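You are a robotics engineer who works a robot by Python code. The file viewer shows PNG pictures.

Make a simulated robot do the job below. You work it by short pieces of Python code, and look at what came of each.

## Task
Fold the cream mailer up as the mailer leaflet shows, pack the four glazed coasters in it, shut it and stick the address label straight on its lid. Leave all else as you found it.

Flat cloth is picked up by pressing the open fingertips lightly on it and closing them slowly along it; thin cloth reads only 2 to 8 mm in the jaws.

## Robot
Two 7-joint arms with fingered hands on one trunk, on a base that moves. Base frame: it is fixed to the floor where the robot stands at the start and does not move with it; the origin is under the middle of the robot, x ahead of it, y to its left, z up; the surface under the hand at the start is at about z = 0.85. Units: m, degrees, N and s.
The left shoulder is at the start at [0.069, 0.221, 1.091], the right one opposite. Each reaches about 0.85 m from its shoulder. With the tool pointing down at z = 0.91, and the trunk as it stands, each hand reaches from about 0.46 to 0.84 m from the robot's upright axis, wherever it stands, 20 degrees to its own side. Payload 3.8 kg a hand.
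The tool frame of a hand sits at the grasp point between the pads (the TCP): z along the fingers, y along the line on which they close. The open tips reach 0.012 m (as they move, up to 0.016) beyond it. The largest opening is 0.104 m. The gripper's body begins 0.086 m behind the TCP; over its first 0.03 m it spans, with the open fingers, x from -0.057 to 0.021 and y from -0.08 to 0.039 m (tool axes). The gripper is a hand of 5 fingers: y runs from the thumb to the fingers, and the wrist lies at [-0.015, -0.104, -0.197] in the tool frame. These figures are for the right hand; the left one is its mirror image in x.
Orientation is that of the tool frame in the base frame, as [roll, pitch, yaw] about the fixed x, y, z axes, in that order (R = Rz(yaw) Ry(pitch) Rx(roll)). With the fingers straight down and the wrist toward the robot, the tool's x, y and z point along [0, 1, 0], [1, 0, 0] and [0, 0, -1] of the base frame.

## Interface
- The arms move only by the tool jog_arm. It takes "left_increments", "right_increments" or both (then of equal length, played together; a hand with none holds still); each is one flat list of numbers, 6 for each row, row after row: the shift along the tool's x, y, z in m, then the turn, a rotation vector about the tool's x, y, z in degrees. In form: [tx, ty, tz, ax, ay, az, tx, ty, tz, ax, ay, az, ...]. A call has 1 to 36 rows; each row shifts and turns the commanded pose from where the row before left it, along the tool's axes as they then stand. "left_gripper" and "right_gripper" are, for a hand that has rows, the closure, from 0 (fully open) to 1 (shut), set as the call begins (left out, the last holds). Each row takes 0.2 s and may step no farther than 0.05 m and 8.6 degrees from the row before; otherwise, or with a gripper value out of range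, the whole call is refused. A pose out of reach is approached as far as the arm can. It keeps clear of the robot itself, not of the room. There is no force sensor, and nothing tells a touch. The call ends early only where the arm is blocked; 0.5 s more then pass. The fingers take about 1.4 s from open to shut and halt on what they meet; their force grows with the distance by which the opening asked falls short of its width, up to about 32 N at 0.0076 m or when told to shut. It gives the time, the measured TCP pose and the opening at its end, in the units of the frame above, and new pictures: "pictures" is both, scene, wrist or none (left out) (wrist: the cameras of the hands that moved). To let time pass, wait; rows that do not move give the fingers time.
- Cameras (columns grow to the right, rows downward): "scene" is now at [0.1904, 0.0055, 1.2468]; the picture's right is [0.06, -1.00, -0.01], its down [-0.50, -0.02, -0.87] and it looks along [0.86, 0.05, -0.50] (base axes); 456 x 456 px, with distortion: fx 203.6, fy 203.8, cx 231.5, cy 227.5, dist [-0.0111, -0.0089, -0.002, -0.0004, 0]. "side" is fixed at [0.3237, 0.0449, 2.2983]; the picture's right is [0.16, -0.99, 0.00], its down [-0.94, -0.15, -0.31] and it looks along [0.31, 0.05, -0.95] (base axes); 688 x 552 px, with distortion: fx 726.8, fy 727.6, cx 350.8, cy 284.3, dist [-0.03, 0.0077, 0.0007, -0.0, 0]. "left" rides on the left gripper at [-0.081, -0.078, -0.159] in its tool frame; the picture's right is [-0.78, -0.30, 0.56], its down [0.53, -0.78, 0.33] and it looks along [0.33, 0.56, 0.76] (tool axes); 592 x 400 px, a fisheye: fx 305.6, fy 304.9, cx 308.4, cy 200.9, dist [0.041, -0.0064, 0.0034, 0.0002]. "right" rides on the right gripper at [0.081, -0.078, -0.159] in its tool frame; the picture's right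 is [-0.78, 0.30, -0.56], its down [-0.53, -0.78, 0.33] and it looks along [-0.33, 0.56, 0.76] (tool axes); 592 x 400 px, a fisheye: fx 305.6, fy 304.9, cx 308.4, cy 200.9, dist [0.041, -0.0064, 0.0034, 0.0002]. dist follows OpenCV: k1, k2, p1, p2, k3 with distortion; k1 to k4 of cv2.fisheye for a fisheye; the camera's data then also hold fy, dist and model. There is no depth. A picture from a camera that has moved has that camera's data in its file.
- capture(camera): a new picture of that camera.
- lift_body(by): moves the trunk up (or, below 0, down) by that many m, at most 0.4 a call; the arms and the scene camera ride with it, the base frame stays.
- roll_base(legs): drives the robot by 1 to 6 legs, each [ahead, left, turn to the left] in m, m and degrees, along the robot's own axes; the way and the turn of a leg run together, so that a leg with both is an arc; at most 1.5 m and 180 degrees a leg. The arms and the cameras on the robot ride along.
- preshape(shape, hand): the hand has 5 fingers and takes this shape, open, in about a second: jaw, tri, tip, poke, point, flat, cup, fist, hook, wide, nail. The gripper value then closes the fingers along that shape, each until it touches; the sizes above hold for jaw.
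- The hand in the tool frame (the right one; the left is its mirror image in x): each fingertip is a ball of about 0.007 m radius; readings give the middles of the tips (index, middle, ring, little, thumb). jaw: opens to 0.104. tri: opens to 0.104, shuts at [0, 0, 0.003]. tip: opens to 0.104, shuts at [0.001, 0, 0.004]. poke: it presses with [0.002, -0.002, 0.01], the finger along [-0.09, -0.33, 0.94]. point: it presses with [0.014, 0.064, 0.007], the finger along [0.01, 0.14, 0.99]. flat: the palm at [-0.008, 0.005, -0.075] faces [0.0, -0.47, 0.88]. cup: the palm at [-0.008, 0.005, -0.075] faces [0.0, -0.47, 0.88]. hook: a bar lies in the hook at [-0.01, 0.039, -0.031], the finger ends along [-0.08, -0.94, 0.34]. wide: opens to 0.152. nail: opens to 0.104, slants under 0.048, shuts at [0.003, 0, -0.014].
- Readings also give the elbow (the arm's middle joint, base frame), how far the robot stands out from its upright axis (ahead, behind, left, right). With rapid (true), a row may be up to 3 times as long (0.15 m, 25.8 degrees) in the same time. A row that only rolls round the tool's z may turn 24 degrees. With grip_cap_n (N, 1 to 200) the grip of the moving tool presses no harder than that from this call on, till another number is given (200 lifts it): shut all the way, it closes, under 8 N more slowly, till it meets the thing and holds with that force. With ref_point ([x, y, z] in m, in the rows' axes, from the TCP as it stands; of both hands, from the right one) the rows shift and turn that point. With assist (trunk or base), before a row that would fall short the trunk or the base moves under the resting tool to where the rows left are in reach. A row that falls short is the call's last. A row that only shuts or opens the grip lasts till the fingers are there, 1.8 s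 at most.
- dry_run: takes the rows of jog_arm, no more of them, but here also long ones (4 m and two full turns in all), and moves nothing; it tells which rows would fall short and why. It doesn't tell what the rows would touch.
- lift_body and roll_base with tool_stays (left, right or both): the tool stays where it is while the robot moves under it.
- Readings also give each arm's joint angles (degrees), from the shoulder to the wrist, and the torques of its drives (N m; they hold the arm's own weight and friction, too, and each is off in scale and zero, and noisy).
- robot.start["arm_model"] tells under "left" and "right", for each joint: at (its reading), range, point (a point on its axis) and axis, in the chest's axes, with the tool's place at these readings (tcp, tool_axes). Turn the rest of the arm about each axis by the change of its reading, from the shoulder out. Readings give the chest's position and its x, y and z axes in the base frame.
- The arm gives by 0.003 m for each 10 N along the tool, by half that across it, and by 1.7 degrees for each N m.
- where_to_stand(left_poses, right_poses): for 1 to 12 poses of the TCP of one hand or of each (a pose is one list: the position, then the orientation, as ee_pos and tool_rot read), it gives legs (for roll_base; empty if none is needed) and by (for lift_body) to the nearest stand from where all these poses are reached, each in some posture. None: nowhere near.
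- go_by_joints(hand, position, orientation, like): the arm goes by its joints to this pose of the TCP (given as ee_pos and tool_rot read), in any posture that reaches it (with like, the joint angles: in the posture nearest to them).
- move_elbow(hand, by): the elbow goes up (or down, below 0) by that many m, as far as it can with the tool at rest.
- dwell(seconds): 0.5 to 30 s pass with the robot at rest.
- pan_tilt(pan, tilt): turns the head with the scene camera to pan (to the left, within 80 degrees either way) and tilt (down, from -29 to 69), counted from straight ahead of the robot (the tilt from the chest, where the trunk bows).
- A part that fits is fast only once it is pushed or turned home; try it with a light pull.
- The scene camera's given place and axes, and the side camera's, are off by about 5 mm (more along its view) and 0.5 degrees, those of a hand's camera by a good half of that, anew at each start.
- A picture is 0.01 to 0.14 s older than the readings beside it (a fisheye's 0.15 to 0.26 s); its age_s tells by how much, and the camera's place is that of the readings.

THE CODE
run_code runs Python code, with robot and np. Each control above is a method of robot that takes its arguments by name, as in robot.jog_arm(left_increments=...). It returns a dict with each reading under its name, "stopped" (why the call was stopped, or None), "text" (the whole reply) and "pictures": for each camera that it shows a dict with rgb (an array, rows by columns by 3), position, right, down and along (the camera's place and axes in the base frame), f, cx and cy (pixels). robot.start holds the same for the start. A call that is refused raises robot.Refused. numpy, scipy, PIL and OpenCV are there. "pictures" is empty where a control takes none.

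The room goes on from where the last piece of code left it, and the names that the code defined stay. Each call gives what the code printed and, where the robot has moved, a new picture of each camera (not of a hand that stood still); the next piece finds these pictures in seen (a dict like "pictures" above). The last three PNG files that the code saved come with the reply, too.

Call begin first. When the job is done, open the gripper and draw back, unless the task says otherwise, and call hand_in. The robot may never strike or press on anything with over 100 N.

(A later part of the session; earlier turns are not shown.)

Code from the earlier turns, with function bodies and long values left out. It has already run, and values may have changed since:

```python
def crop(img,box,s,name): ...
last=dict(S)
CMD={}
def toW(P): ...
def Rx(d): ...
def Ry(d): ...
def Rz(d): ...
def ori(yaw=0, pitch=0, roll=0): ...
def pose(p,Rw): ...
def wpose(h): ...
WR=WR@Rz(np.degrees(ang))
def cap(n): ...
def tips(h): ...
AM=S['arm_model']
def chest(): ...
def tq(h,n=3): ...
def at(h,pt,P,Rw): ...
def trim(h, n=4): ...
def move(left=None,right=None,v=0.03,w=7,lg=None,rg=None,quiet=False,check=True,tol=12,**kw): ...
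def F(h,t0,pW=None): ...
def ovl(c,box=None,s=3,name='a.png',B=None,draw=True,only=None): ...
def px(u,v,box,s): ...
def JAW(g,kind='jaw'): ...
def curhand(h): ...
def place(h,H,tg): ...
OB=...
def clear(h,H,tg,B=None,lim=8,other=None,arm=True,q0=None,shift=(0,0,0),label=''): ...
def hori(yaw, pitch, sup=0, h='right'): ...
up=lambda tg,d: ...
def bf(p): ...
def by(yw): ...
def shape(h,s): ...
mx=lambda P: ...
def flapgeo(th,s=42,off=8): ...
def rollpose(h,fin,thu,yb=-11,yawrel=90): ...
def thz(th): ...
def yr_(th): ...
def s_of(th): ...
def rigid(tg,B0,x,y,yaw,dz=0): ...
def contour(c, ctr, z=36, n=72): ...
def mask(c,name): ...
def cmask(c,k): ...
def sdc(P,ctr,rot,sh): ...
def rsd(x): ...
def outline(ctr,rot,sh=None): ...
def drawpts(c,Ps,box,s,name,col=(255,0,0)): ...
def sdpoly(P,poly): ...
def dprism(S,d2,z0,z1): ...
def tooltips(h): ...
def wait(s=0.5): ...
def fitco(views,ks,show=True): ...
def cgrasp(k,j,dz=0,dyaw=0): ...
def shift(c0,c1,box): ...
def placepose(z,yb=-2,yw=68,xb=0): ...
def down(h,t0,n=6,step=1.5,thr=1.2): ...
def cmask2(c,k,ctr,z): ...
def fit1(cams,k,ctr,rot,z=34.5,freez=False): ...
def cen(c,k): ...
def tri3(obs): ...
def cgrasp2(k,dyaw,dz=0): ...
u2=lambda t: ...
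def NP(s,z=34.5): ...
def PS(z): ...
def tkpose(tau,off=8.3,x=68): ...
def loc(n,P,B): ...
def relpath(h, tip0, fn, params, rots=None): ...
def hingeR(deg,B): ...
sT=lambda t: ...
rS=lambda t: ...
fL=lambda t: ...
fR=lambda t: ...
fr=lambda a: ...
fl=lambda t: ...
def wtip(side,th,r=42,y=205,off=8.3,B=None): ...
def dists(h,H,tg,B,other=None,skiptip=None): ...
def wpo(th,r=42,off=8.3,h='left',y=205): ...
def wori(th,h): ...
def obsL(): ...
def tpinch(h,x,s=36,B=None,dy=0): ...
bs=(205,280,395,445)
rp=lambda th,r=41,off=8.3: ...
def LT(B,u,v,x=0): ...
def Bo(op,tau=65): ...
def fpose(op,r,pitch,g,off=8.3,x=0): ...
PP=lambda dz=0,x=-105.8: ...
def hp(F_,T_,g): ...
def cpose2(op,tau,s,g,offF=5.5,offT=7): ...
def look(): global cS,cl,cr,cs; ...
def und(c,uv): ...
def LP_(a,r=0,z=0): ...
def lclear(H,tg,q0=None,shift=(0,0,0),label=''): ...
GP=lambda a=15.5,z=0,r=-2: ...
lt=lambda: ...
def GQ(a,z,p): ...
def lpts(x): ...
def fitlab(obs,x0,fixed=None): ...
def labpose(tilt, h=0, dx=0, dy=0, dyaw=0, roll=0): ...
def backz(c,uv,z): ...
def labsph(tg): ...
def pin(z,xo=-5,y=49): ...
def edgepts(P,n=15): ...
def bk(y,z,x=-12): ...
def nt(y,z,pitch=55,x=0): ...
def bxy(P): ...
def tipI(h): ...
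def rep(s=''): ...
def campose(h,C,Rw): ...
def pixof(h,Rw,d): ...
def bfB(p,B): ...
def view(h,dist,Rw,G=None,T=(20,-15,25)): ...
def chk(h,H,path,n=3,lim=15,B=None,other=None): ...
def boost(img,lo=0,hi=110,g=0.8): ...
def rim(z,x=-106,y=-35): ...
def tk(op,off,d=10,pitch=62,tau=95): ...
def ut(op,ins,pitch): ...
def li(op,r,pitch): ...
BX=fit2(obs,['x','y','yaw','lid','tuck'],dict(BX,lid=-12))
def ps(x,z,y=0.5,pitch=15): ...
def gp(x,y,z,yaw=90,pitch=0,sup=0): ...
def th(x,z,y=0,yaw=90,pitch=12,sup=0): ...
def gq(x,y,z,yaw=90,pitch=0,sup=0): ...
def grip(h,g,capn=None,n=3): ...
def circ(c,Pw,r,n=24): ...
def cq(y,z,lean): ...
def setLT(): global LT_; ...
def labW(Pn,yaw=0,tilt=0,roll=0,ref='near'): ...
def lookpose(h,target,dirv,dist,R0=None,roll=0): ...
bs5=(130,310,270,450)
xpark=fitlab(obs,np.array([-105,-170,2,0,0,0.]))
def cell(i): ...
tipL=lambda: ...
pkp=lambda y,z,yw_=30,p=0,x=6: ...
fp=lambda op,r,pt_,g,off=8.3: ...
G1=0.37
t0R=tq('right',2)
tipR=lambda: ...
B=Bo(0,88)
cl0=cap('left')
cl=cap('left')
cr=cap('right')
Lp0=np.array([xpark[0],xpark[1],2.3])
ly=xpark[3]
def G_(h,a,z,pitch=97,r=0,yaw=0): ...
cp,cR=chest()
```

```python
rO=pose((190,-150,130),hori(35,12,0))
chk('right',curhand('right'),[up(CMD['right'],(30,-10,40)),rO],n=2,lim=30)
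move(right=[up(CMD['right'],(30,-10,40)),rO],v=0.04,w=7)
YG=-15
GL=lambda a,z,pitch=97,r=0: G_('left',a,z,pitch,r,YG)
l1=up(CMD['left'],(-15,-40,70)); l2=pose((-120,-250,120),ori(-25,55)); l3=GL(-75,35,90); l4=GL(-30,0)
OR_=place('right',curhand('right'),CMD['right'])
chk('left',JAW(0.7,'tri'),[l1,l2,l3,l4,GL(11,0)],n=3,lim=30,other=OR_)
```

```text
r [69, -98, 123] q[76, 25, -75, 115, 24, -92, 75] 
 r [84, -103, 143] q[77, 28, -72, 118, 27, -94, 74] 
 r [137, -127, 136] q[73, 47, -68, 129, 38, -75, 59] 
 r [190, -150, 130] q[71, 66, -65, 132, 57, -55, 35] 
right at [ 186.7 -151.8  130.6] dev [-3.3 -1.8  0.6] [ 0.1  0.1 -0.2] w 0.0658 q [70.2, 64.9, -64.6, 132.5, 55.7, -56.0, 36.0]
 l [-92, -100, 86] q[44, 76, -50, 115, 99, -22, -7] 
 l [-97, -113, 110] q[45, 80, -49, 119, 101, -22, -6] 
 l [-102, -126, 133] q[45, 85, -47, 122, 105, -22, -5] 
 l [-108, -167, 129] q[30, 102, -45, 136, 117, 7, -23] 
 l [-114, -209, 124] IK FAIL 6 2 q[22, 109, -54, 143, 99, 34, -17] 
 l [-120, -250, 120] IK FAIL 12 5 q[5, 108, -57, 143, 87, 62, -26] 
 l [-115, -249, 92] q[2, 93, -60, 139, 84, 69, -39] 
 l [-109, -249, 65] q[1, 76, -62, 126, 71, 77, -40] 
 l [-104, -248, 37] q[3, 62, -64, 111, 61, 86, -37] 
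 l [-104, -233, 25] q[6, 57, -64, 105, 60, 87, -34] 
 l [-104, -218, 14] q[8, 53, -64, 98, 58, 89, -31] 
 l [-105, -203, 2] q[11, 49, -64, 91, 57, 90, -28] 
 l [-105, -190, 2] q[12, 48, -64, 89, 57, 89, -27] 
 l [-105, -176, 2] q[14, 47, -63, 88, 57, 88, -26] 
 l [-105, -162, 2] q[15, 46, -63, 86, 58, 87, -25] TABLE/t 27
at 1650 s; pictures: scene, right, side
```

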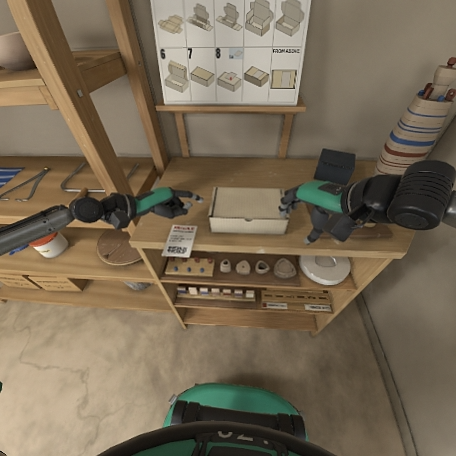

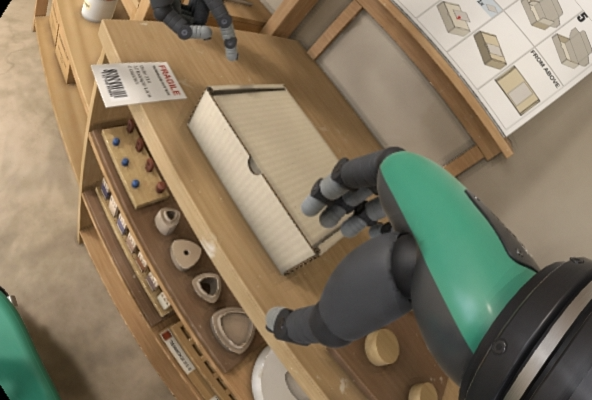

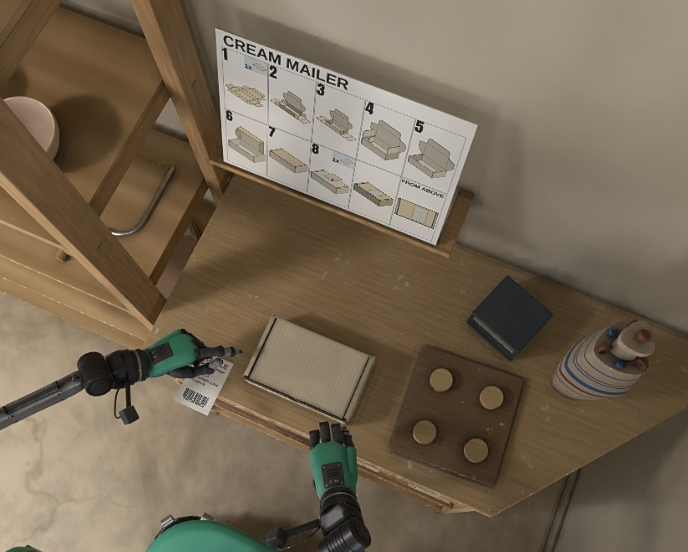

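```python
OB['lab']=((-143,-170,1),(-64,-54,3))
l1=up(CMD['left'],(-15,-10,70)); l2=pose((-110,-130,135),ori(-25,60)); l2b=pose((-108,-160,130),ori(-18,88)); l3=GL(-55,80,95); l4=GL(-40,0)
chk('left',JAW(0.7,'tri'),[l1,l2,l2b,l3,l4,GL(-25,0)],n=3,lim=25,other=OR_)
```

```text
l [-92, -90, 86] q[45, 74, -50, 113, 99, -23, -8] 
 l [-97, -93, 110] q[46, 76, -49, 115, 100, -25, -6] 
 l [-102, -96, 133] q[48, 78, -47, 116, 102, -27, -5] 
 l [-105, -107, 134] q[26, 85, -34, 125, 64, -6, 26] 
 l [-107, -119, 134] q[20, 90, -39, 131, 117, 20, -37] 
 l [-110, -130, 135] q[15, 88, -43, 133, 105, 39, -38] 
 l [-109, -140, 133] q[12, 83, -46, 131, 93, 50, -36] 
 l [-109, -150, 132] q[10, 76, -49, 126, 82, 60, -35] 
 l [-108, -160, 130] q[9, 69, -51, 121, 73, 68, -34] 
 l [-107, -183, 114] q[7, 67, -53, 119, 69, 74, -35] 
 l [-105, -205, 98] q[4, 65, -55, 117, 64, 79, -36] 
 l [-104, -228, 82] q[2, 62, -57, 114, 60, 84, -37] 
 l [-104, -223, 55] q[4, 58, -58, 107, 58, 85, -34] 
 l [-104, -218, 29] q[5, 53, -59, 100, 56, 87, -31] LAB/t 36
 l [-104, -213, 2] q[7, 49, -60, 92, 54, 90, -28] LAB/t 36
 l [-104, -208, 2] q[7, 48, -60, 92, 54, 89, -27] LAB/t 32
 l [-105, -203, 2] q[8, 48, -60, 91, 54, 89, -27] LAB/t 28
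 l [-105, -198, 2] q[8, 48, -60, 90, 55, 88, -27] LAB/t 24
at 1650 s; pictures: none, as the robot has not moved
```

```python
move(left=l1,v=0.03)
shape('left','tri'); grip('left',0.7,8)
move(left=[l2,l2b],v=0.02,w=5)
print(np.round(toW(np.array(last['left_elbow']))))
move(left=[l3,l4],v=0.02,w=5); trim('left')
print(np.round(toW(np.array(last['left_elbow']))))
cs=cap('side'); cl=cap('left'); cr=cap('right'); cS=cap('scene')
crop(cr['rgb'],(30,10,230,170),6,'a.png'); crop(cl['rgb'],(150,40,450,300),4,'b.png')
```

```text
left at [-101.5  -96.8  130.8] dev [ 0.6 -0.7 -2. ] [ 0.  -0.1  0.1] w 0.0959 q [46.5, 78.4, -46.2, 116.5, 102.1, -26.2, -5.4]
left at [-101.3  -96.8  130.8] dev [ 0.8 -0.6 -2. ] [ 0.  -0.1  0.1] w 0.0314 q [46.5, 78.4, -46.2, 116.5, 102.1, -26.2, -5.4]
[[-8.0, 21.7, 3.6], [8.9, 23.0, 3.2], [0.1, -23.3, 2.8]]
left at [-106.5 -160.1  130.8] dev [ 1.5 -0.1  0.8] [ 0.3 -0.1  0.1] w 0.0316 q [-21.5, 6.5, 5.4, 120.7, -17.5, 37.0, 32.2]
[-173. -675.   46.]
left at [-103.3 -212.4    0.4] dev [ 1.1  0.8 -1.5] [ 0.  -0.3  0. ] w 0.0316 q [-19.9, 12.2, -6.3, 91.5, 4.2, 70.9, 6.1]
left trim [ 2.   0.8 -0.9] [-0.1 -0.2  0. ]
[-195. -665.   48.]
at 1665 s; pictures: scene, left, side, a.png, b.png
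```

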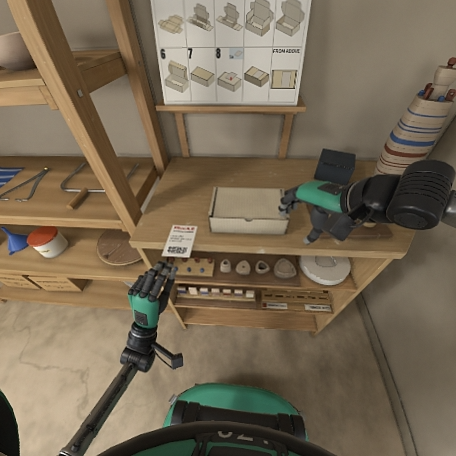

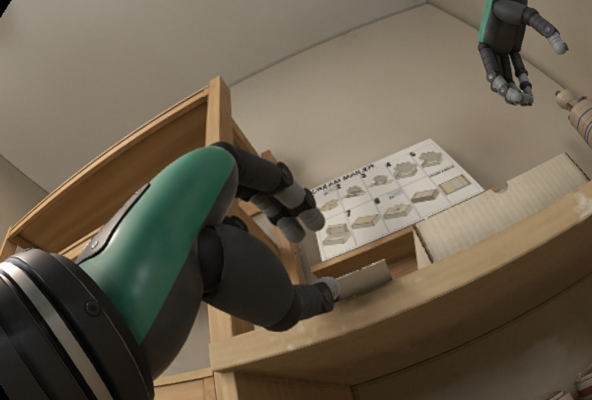

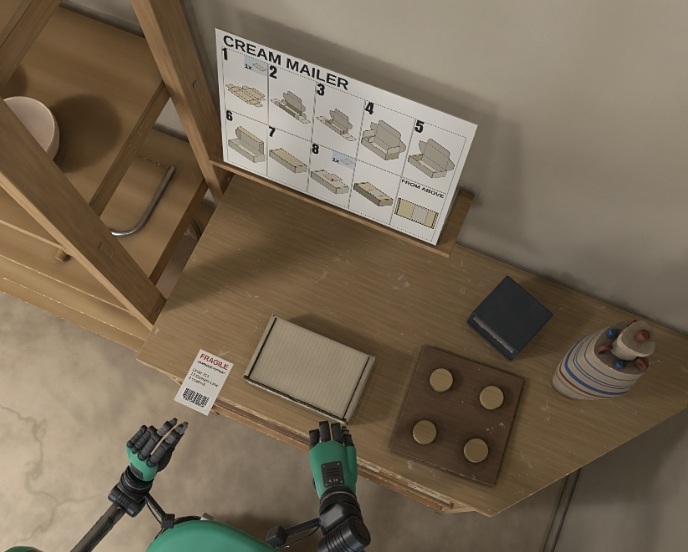

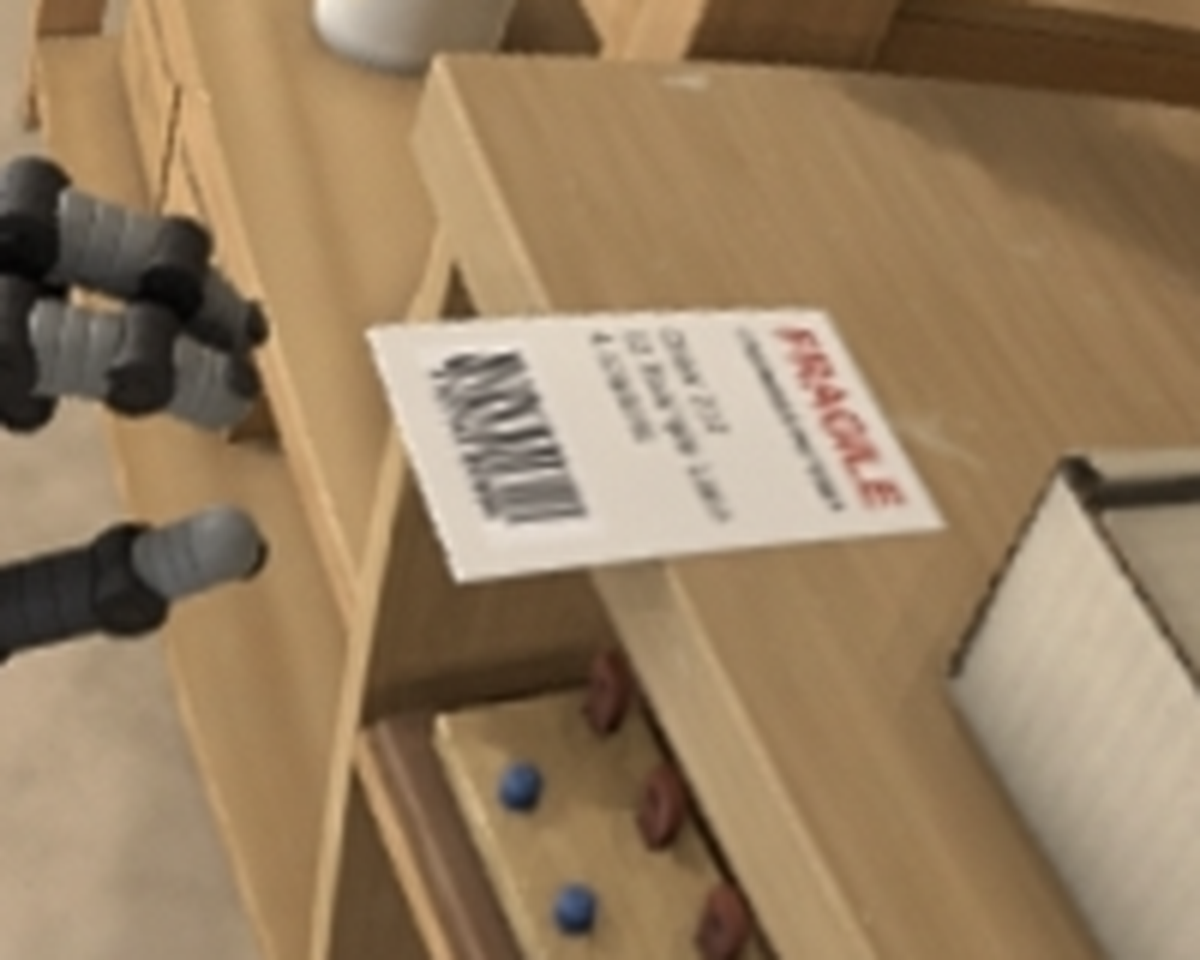

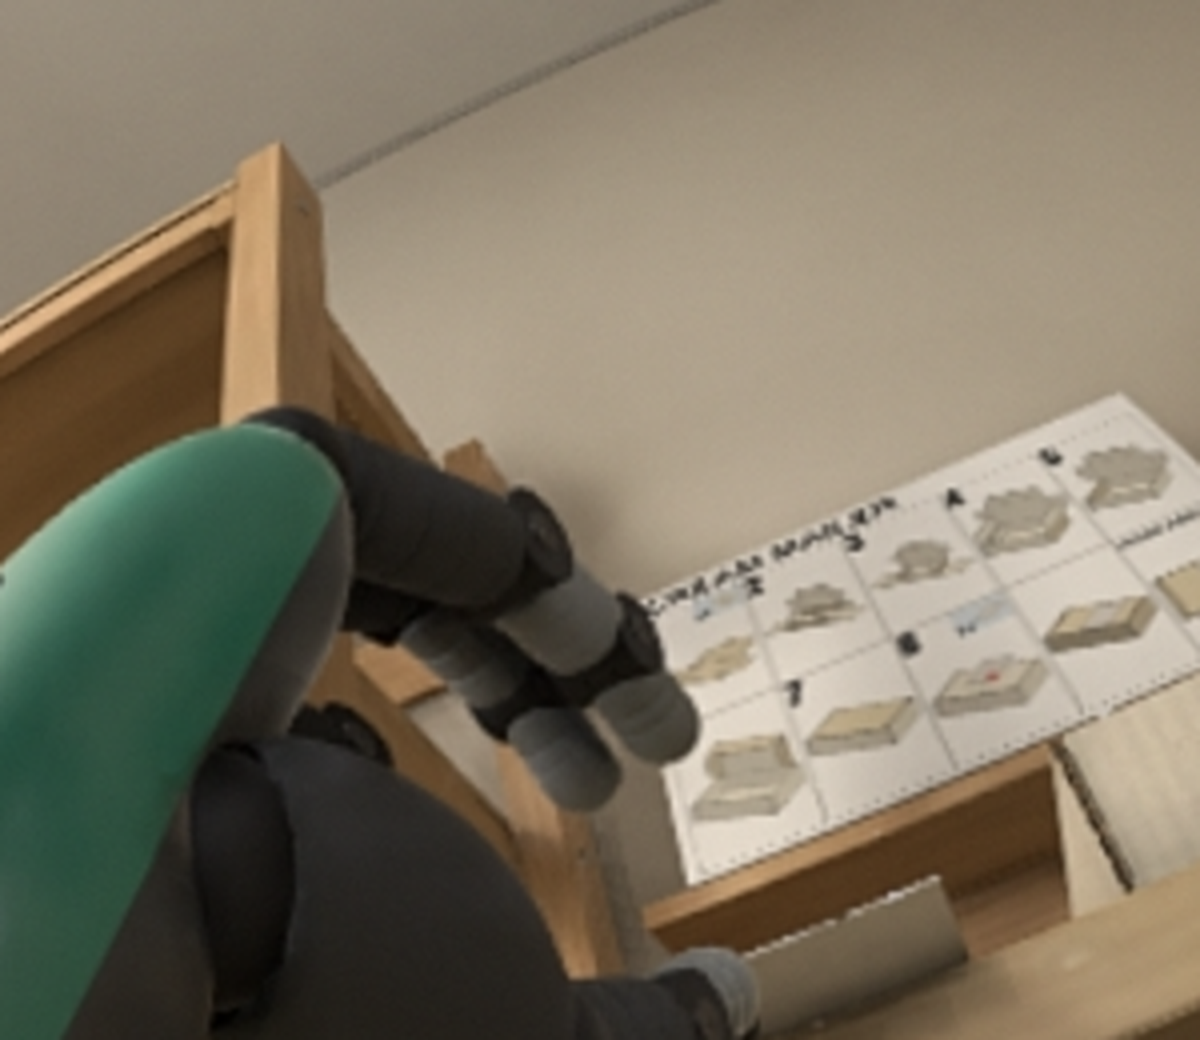

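```python
brr=(30,10,230,170); bll=(150,40,450,300)
obs=[(cr,'FL',px(366,330,brr,6)),(cr,'FR',px(458,583,brr,6)),(cr,'BR',px(946,527,brr,6)),(cr,'BL',px(824,309,brr,6)),(cl,'FR',px(938,875,bll,4)),
(cs,'BL',px(495,272,bs5,7)),(cs,'BR',px(727,376,bs5,7))]
xx=fitlab(obs,xpark)
t0L=tq('left',2)
move(left=[GL(-12,3),GL(11.5,3)],v=0.006); wait(0.5)
lt=lambda: np.round((tips('left')[[0,1,4]]-Lp0)@Rz(ly),1).tolist()
print(lt(),F('left',t0L))
cs=cap('side'); cl=cap('left'); cr=cap('right'); cS=cap('scene')
bl8=(240,150,440,330)
crop(cr['rgb'],brr,6,'a.png'); crop(cl['rgb'],bl8,5,'b.png')
```

```text
x,y,z,yaw,tilt,roll [-104.2 -171.5    0.7    1.4    0.4   -0.3] [[-0.3, -0.2], [0.1, -0.1], [0.8, 0.3], [0.3, 0.3], [-0.0, 0.1], [-0.8, 0.3], [-0.5, 0.4]]
left at [-105.5 -163.     5.8] dev [-0.1 -1.3  0.9] [ 0.4 -0.2  0. ] w 0.0316 q [-11.3, 11.8, -6.8, 86.3, 4.3, 68.0, 7.1]
[[6.8, 5.4, 25.6], [-9.6, 9.2, 26.8], [0.4, 12.3, -19.1]] [-0.5 -1.7 -1.2]
at 1669 s; pictures: scene, left, side, a.png, b.png
```

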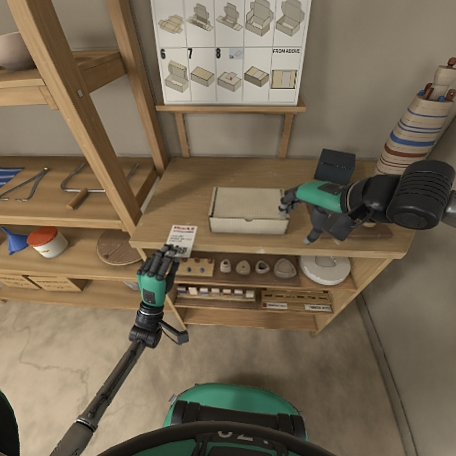

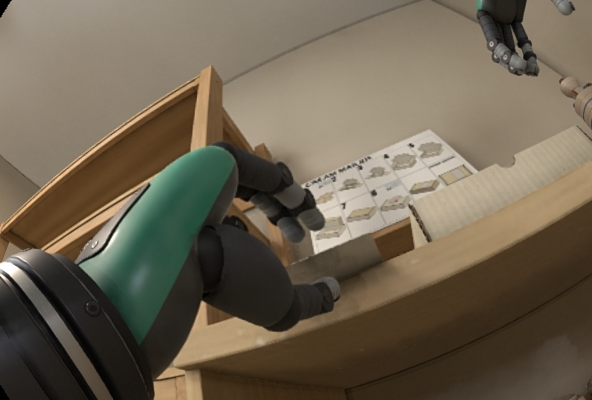

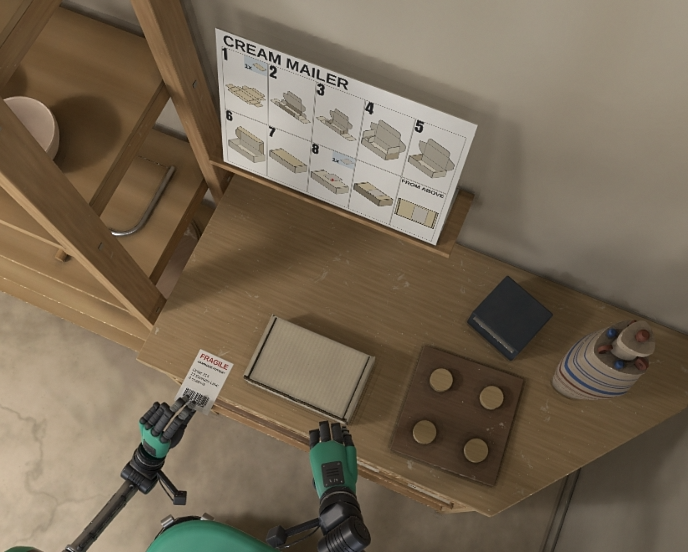

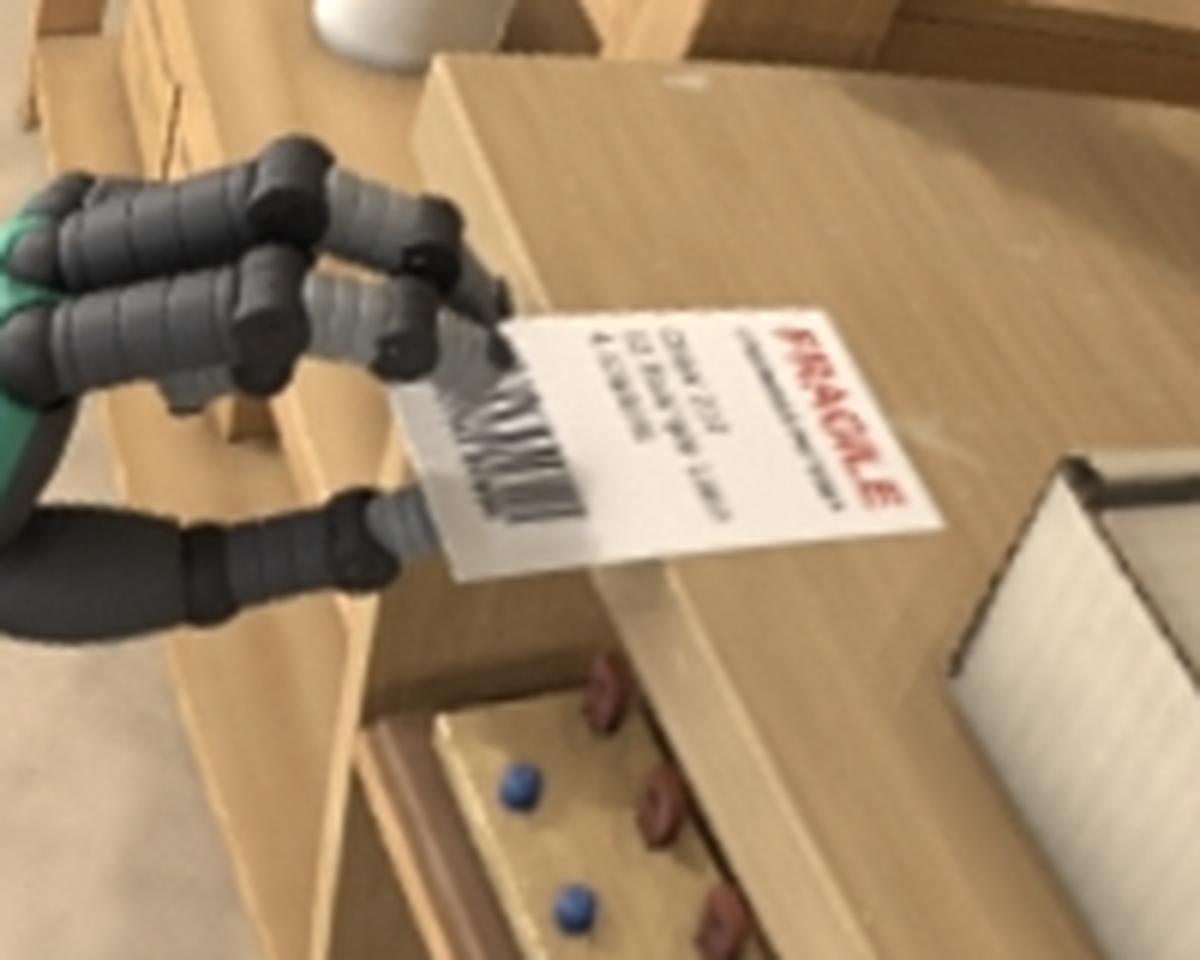

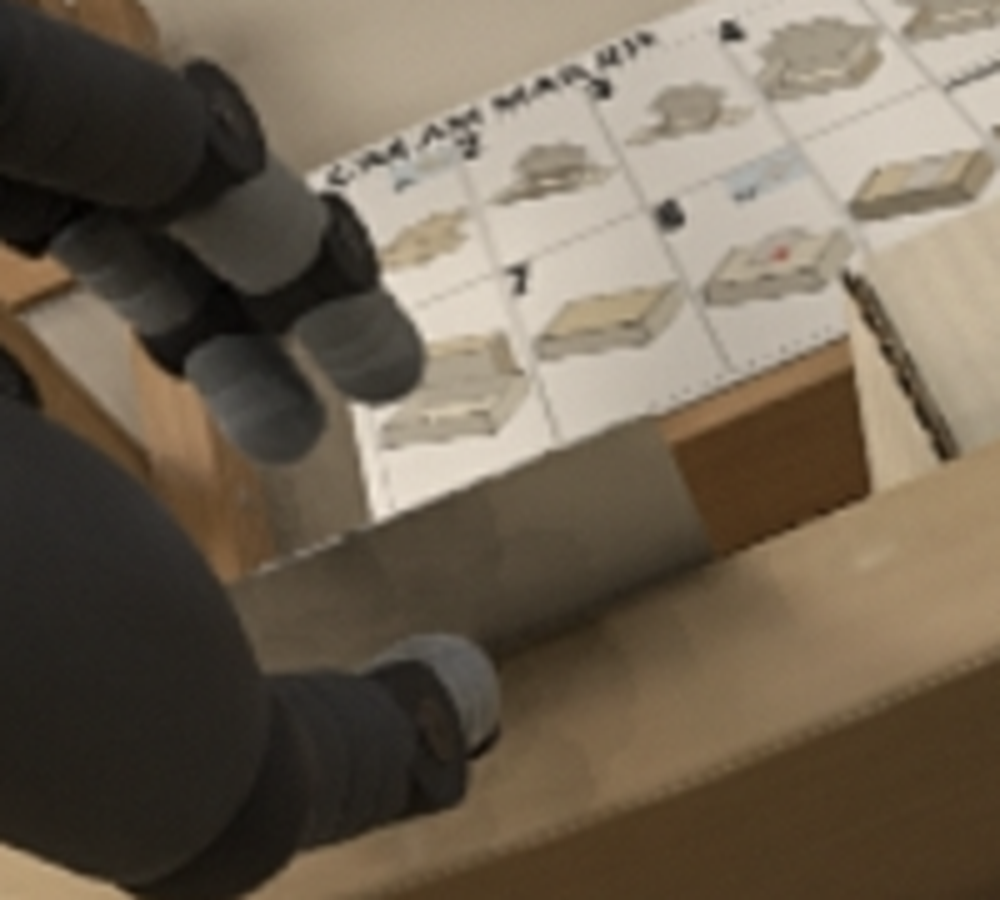

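```python
move(left=GL(13,1.5),v=0.003)
grip('left',0.86,5); print(lt())
t0L=tq('left',2)
move(left=GL(13,10),v=0.0015); wait(0.5); print(lt(),F('left',t0L))
cs=cap('side'); cl=cap('left'); cr=cap('right'); cS=cap('scene')
crop(cr['rgb'],brr,6,'a.png'); crop(cl['rgb'],bl8,5,'b.png')
```

```text
left at [-106.7 -161.4    3.6] dev [-1.3 -1.2  0.2] [ 0.4 -0.2  0.1] w 0.0316 q [-11.0, 11.9, -6.8, 85.8, 4.4, 68.2, 7.2]
left at [-106.5 -161.5    3.7] dev [-1.2 -1.3  0.3] [ 0.4 -0.2  0.1] w 0.0163 q [-11.1, 11.9, -6.8, 85.8, 4.4, 68.2, 7.2]
[[-7.8, 14.0, 3.8], [9.2, 15.1, 4.3], [0.1, -14.8, 3.0]]
[[5.9, 8.3, 15.8], [-10.4, 13.0, 16.9], [-0.9, 13.1, -12.9]]
left at [-106.  -160.4   12.5] dev [-0.6 -0.2  0.6] [ 0.4 -0.1 -0.1] w 0.0163 q [-11.8, 12.0, -6.7, 88.1, 4.4, 66.7, 7.0]
[[6.6, 9.2, 24.4], [-9.7, 13.9, 25.5], [-0.2, 14.0, -4.3]] [-0.1 -0.  -0.1]
at 1675 s; pictures: scene, left, side, a.png, b.png
```

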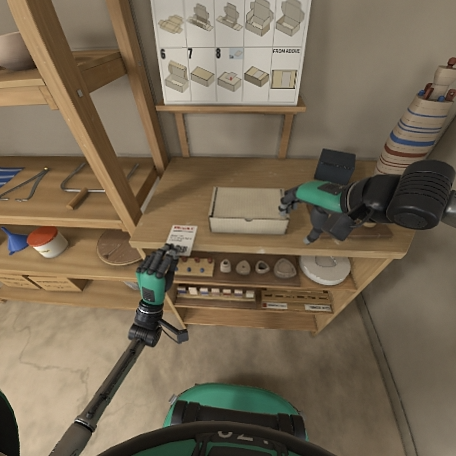

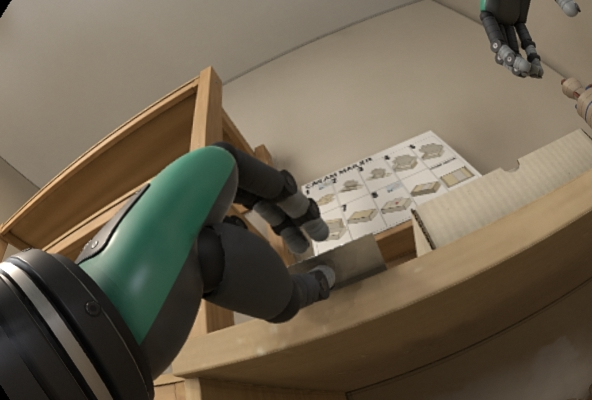

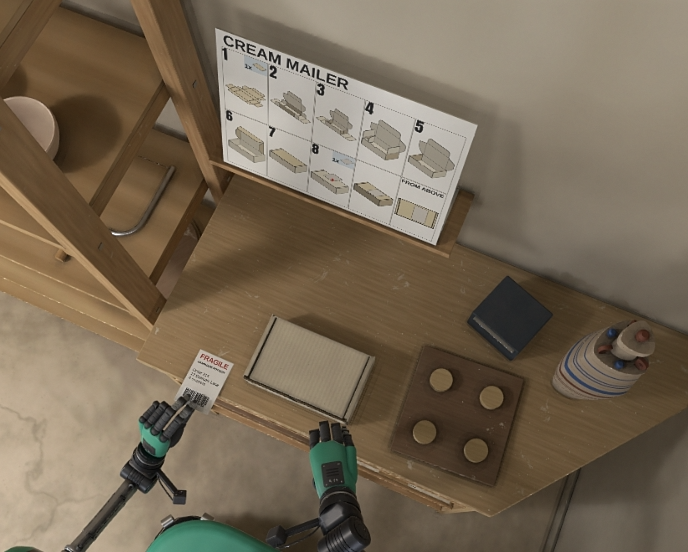

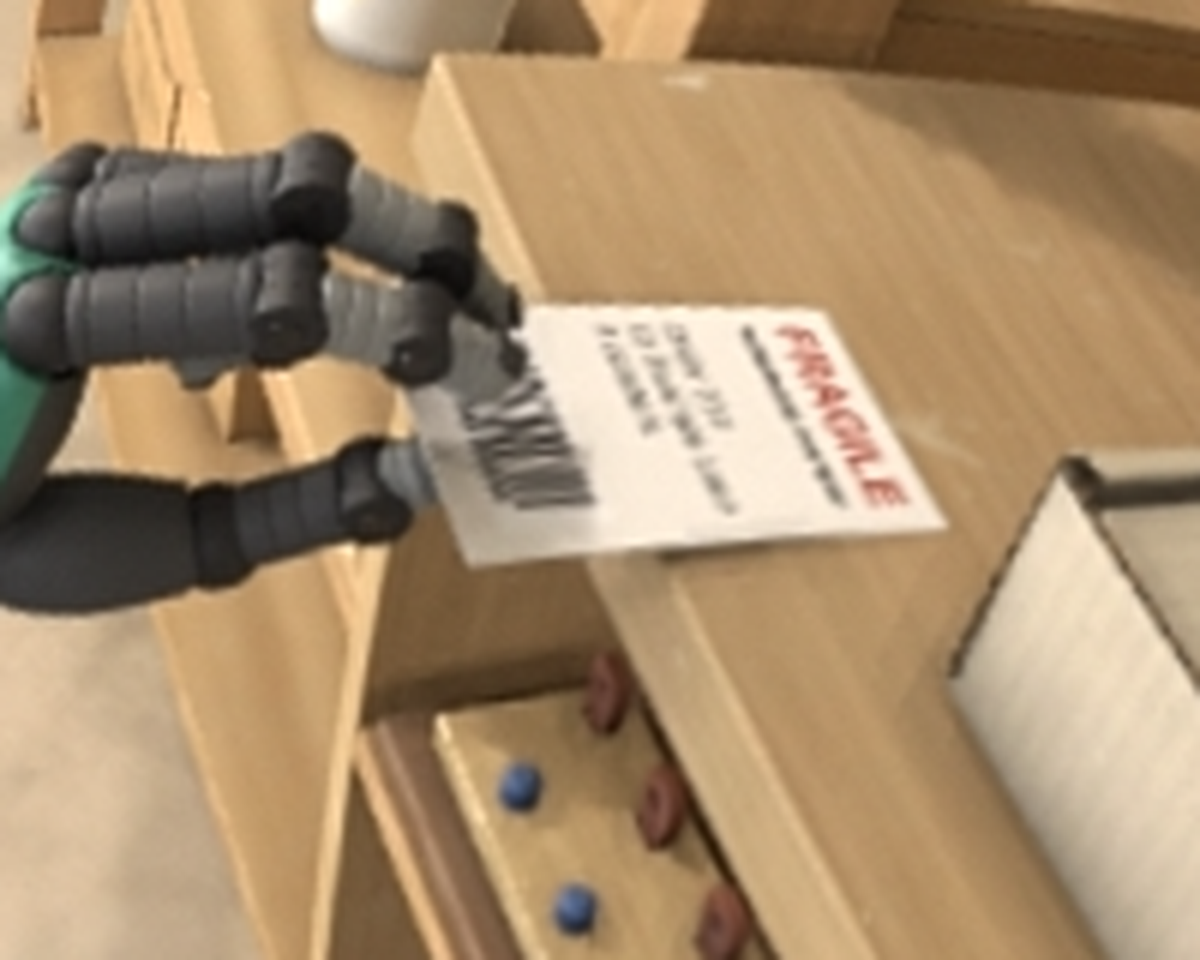

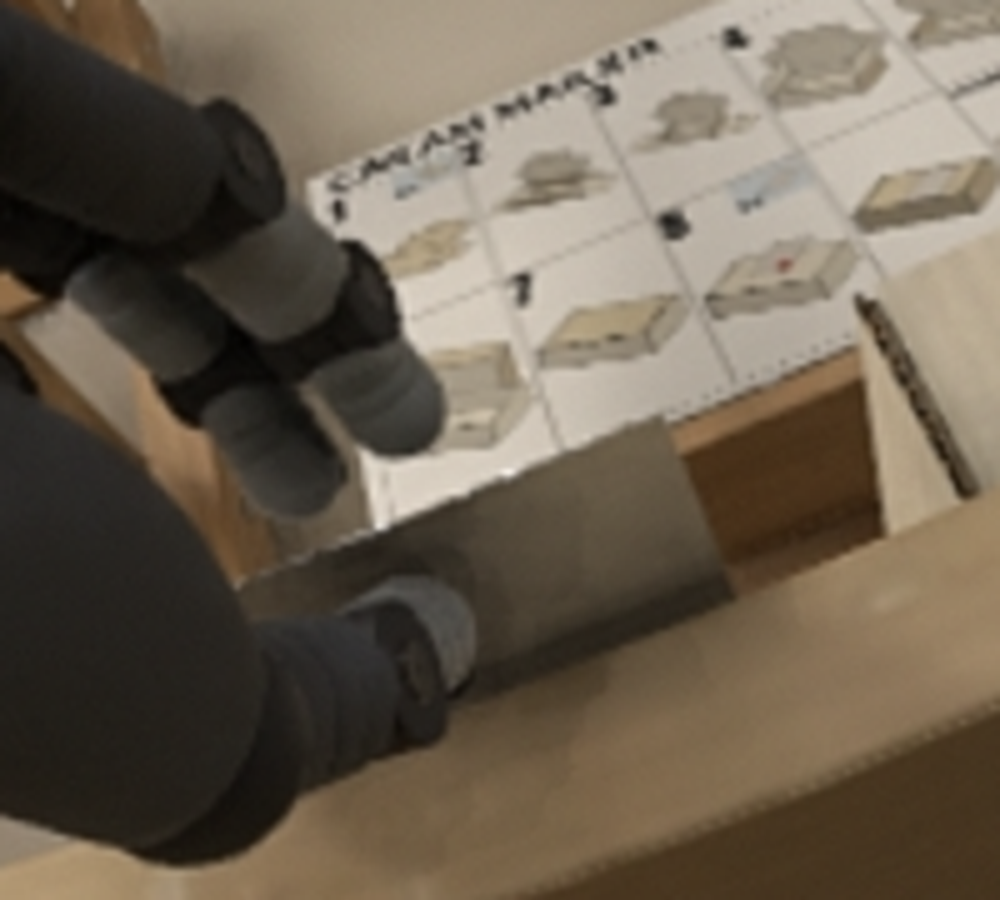

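```python
grip('left',0.94,5)
grip('left',1.0,6); print(lt())
move(left=GL(13,35),v=0.006); wait(0.5)
cs=cap('side'); cl=cap('left'); cr=cap('right'); cS=cap('scene')
crop(cr['rgb'],(30,0,230,160),6,'a.png'); crop(cl['rgb'],bl8,5,'b.png'); crop(cs['rgb'],bs5,7,'c.png')
```

```text
left at [-105.9 -160.6   12.3] dev [-0.5 -0.3  0.4] [ 0.4 -0.2  0. ] w 0.0045 q [-11.8, 12.0, -6.7, 88.0, 4.4, 66.7, 7.0]
[[-9.2, 9.6, 2.8], [9.1, 10.7, 4.1], [0.0, -11.0, 2.8]]
left at [-105.9 -160.6   12.3] dev [-0.5 -0.3  0.4] [ 0.4 -0.2  0. ] w 0.0 q [-11.8, 12.0, -6.7, 88.0, 4.4, 66.7, 7.0]
[[-7.5, 2.5, 4.0], [8.8, 5.8, 4.5], [1.4, -7.1, 2.6]]
[[6.8, 10.9, 13.0], [-9.0, 15.2, 16.3], [-1.8, 13.0, 3.3]]
left at [-105.4 -160.4   36.5] dev [-0.  -0.2 -0.4] [ 0.4 -0.1  0. ] w 0.0 q [-13.8, 12.7, -5.9, 94.4, 4.9, 62.3, 7.0]
at 1680 s; pictures: scene, left, side, a.png, b.png, c.png
```

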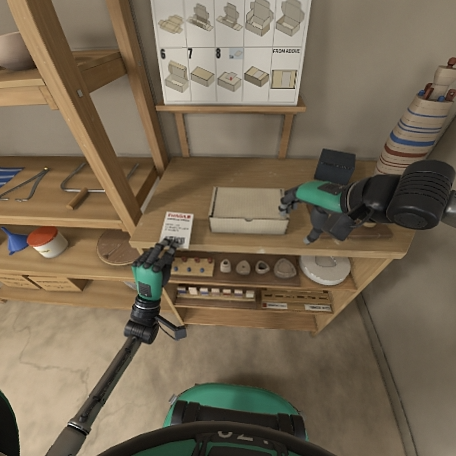

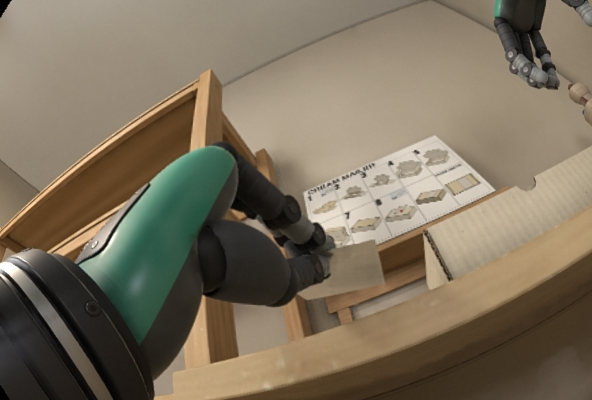

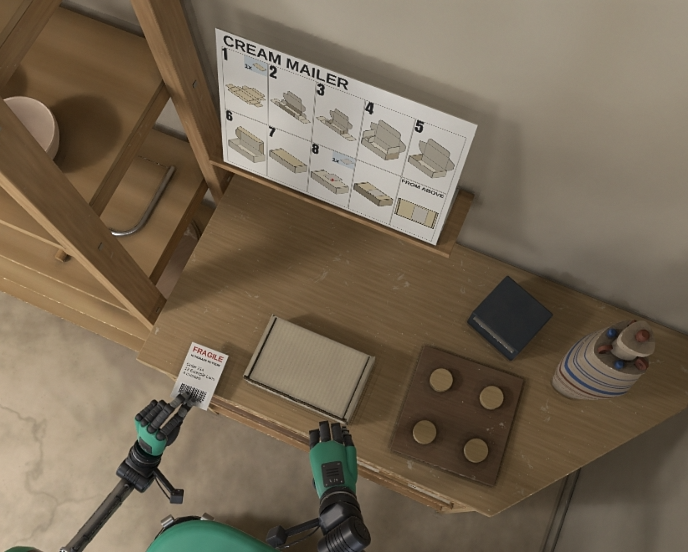

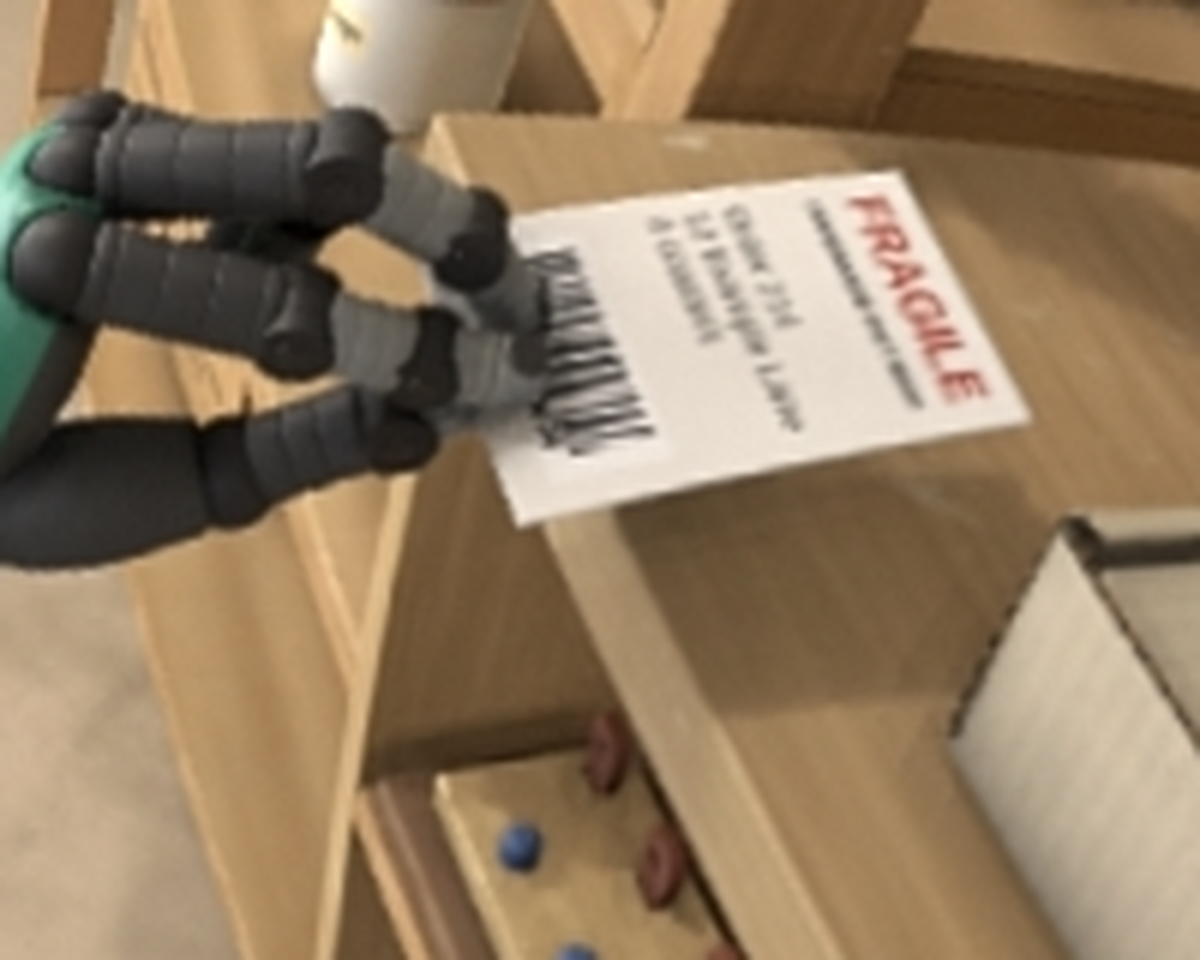

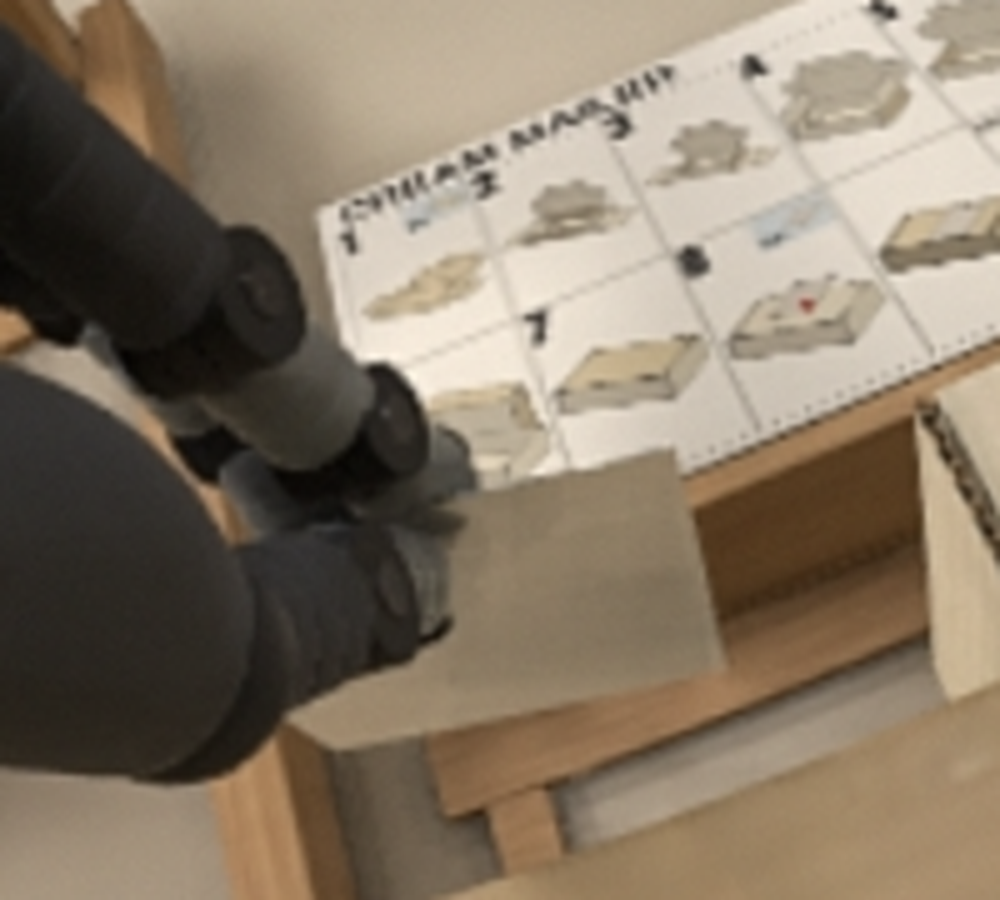

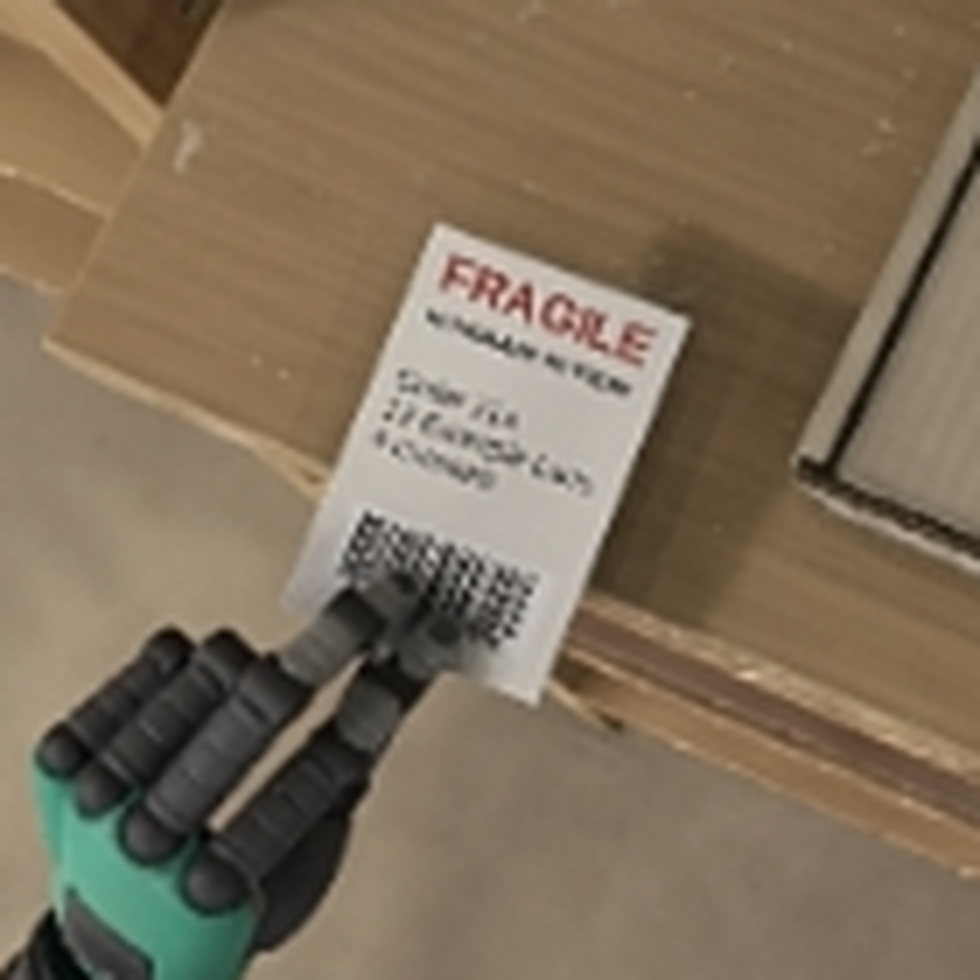

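```python
brr2=(30,0,230,160)
obs=[(cr,'FR',px(518,527,brr2,6)),(cr,'BR',px(1031,421,brr2,6)),(cr,'BL',px(898,168,brr2,6)),(cl,'FR',px(673,449,bl8,5)),(cl,'BR',px(726,666,bl8,5)),(cl,'BL',px(335,750,bl8,5)),
(cs,'BL',px(439,222,bs5,7)),(cs,'BR',px(692,321,bs5,7)),(cs,'FR',px(535,705,bs5,7)),(cs,'FL',px(279,603,bs5,7))]
xl=fitlab(obs,np.array([-104,-171,36,1,-5,8.]))
def setLTL():
    global LTL
    P,R_=lpts(xl); p,R=wpose('left'); LTL={k:R.T@(P[k]-p) for k in P}
    print({k:np.round(v,1).tolist() for k,v in LTL.items()})
    print('tips in label frame',np.round((tips('left')[[0,1,4]]-xl[:3])@R_,1).tolist())
setLTL()
def labL(x,yn,z,dyaw=0,tilt=0,roll=0):
    L=LTL; ex=L['BR']-L['BL']; ex/=np.linalg.norm(ex); ey=L['BL']-L['FL']; ey-=ex*(ex@ey); ey/=np.linalg.norm(ey); M=np.c_[ex,ey,np.cross(ex,ey)]
    Rw=Rz(BX['yaw']+dyaw)@Rx(-tilt)@Ry(roll)@M.T
    return pose(bf((x,yn,z))-Rw@((L['FL']+L['FR'])/2),Rw)
HLg=curhand('left')
rO2=pose((300,-130,130),hori(45,15,0))
OR2=place('right',curhand('right'),rO2)
chk('right',curhand('right'),[rO2],n=2,lim=30)
path=[up(CMD['left'],(0,0,75)),labL(19.6,-95,110),labL(19.6,-92,71,tilt=2)]
chk('left',HLg,path,n=3,lim=25,other=OR2)
```

```text
x,y,z,yaw,tilt,roll [-104.5 -167.4   34.4    4.4   -7.6    8.3] [[-0.0, 0.1], [0.8, 0.3], [0.6, 0.8], [0.2, -0.0], [0.1, 0.0], [-0.1, -0.1], [-0.9, -0.2], [-0.7, -0.3], [-0.7, 0.2], [-0.9, 0.6]]
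{'FL': [33.2, 6.1, -18.5], 'FR': [-38.1, -8.2, 5.0], 'BR': [-2.3, -7.2, 114.3], 'BL': [69.1, 7.1, 90.7]}
tips in label frame [[7.4, 8.7, 4.9], [-8.3, 14.3, 5.3], [0.4, 10.0, -6.2]]
 r [245, -140, 130] q[69, 76, -64, 128, 73, -44, 15] 
 r [300, -130, 130] q[67, 83, -62, 121, 96, -39, -13] 
 l [-105, -160, 62] q[-15, 13, -5, 100, 5, 58, 7] LAB/t 27
 l [-105, -160, 87] q[-17, 14, -4, 105, 6, 54, 7] 
 l [-105, -160, 112] q[-18, 14, -3, 111, 6, 50, 7] 
 l [-36, -138, 112] q[-13, 6, -11, 108, 4, 45, 2] 
 l [33, -115, 111] q[-8, -2, -17, 103, 2, 42, -2] 
 l [103, -93, 111] q[-2, -12, -21, 94, 1, 42, -6] 
 l [103, -92, 98] q[-2, -12, -21, 91, 1, 43, -6] front/t 21
 l [103, -91, 85] q[-2, -12, -21, 89, 1, 45, -6] front/t 11; lid/t 18; tuck/t 18
 l [103, -90, 72] q[-1, -12, -20, 87, 1, 46, -6] front/m 5; lid/m 12; tuck/m 12
at 1680 s; pictures: none, as the robot has not moved
```

```python
rO2=pose((285,-20,135),hori(70,8,0))
chk('right',curhand('right'),[up(CMD['right'],(60,30,20)),rO2],n=2,lim=40)
move(right=[up(CMD['right'],(60,30,20)),rO2],v=0.04,w=7)
OR2=place('right',curhand('right'),CMD['right'])
chk('left',HLg,path,n=1,lim=25,other=OR2)
move(left=path[:2],v=0.02,w=4); trim('left',3)
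cs=cap('side'); cl=cap('left'); cr=cap('right'); cS=cap('scene')
br9=(60,20,340,260)
ovl(cr,br9,4.5,'a.png',BX,only=['lid','front','back']); crop(cl['rgb'],bl8,5,'b.png'); ovl(cs,bs,6,'c.png',BX,only=['lid','front','back'])
```

```text
r [220, -135, 140] q[72, 69, -64, 129, 64, -52, 28] 
 r [250, -120, 150] q[72, 72, -62, 125, 71, -51, 20] 
 r [267, -70, 142] q[71, 62, -58, 104, 94, -56, -19] 
 r [285, -20, 135] q[75, 47, -56, 76, 105, -73, -50] 
right at [281.5 -19.4 134.4] dev [-3.5  0.6 -0.6] [-0.1  0.3 -0.2] w 0.0658 q [77.7, 48.2, -59.8, 76.1, 107.3, -70.8, -49.7]
 l [-105, -160, 112] q[-18, 14, -3, 111, 6, 50, 7] 
 l [103, -93, 111] q[-3, -12, -21, 94, 0, 42, -6] 
 l [103, -90, 72] q[-2, -12, -20, 87, 1, 46, -5] front/m 5; lid/m 12; tuck/m 12
left at [102.3 -95.2 112. ] dev [-0.4 -2.4  1.1] [ 0.4  0.1 -0.1] w 0.0 q [4.6, 2.3, -34.1, 94.2, 29.6, 45.8, -26.0]
left trim [-0.2 -1.5  0.8] [ 0.3  0.1 -0. ]
at 1688 s; pictures: scene, right, left, side, a.png, b.png, c.png
```

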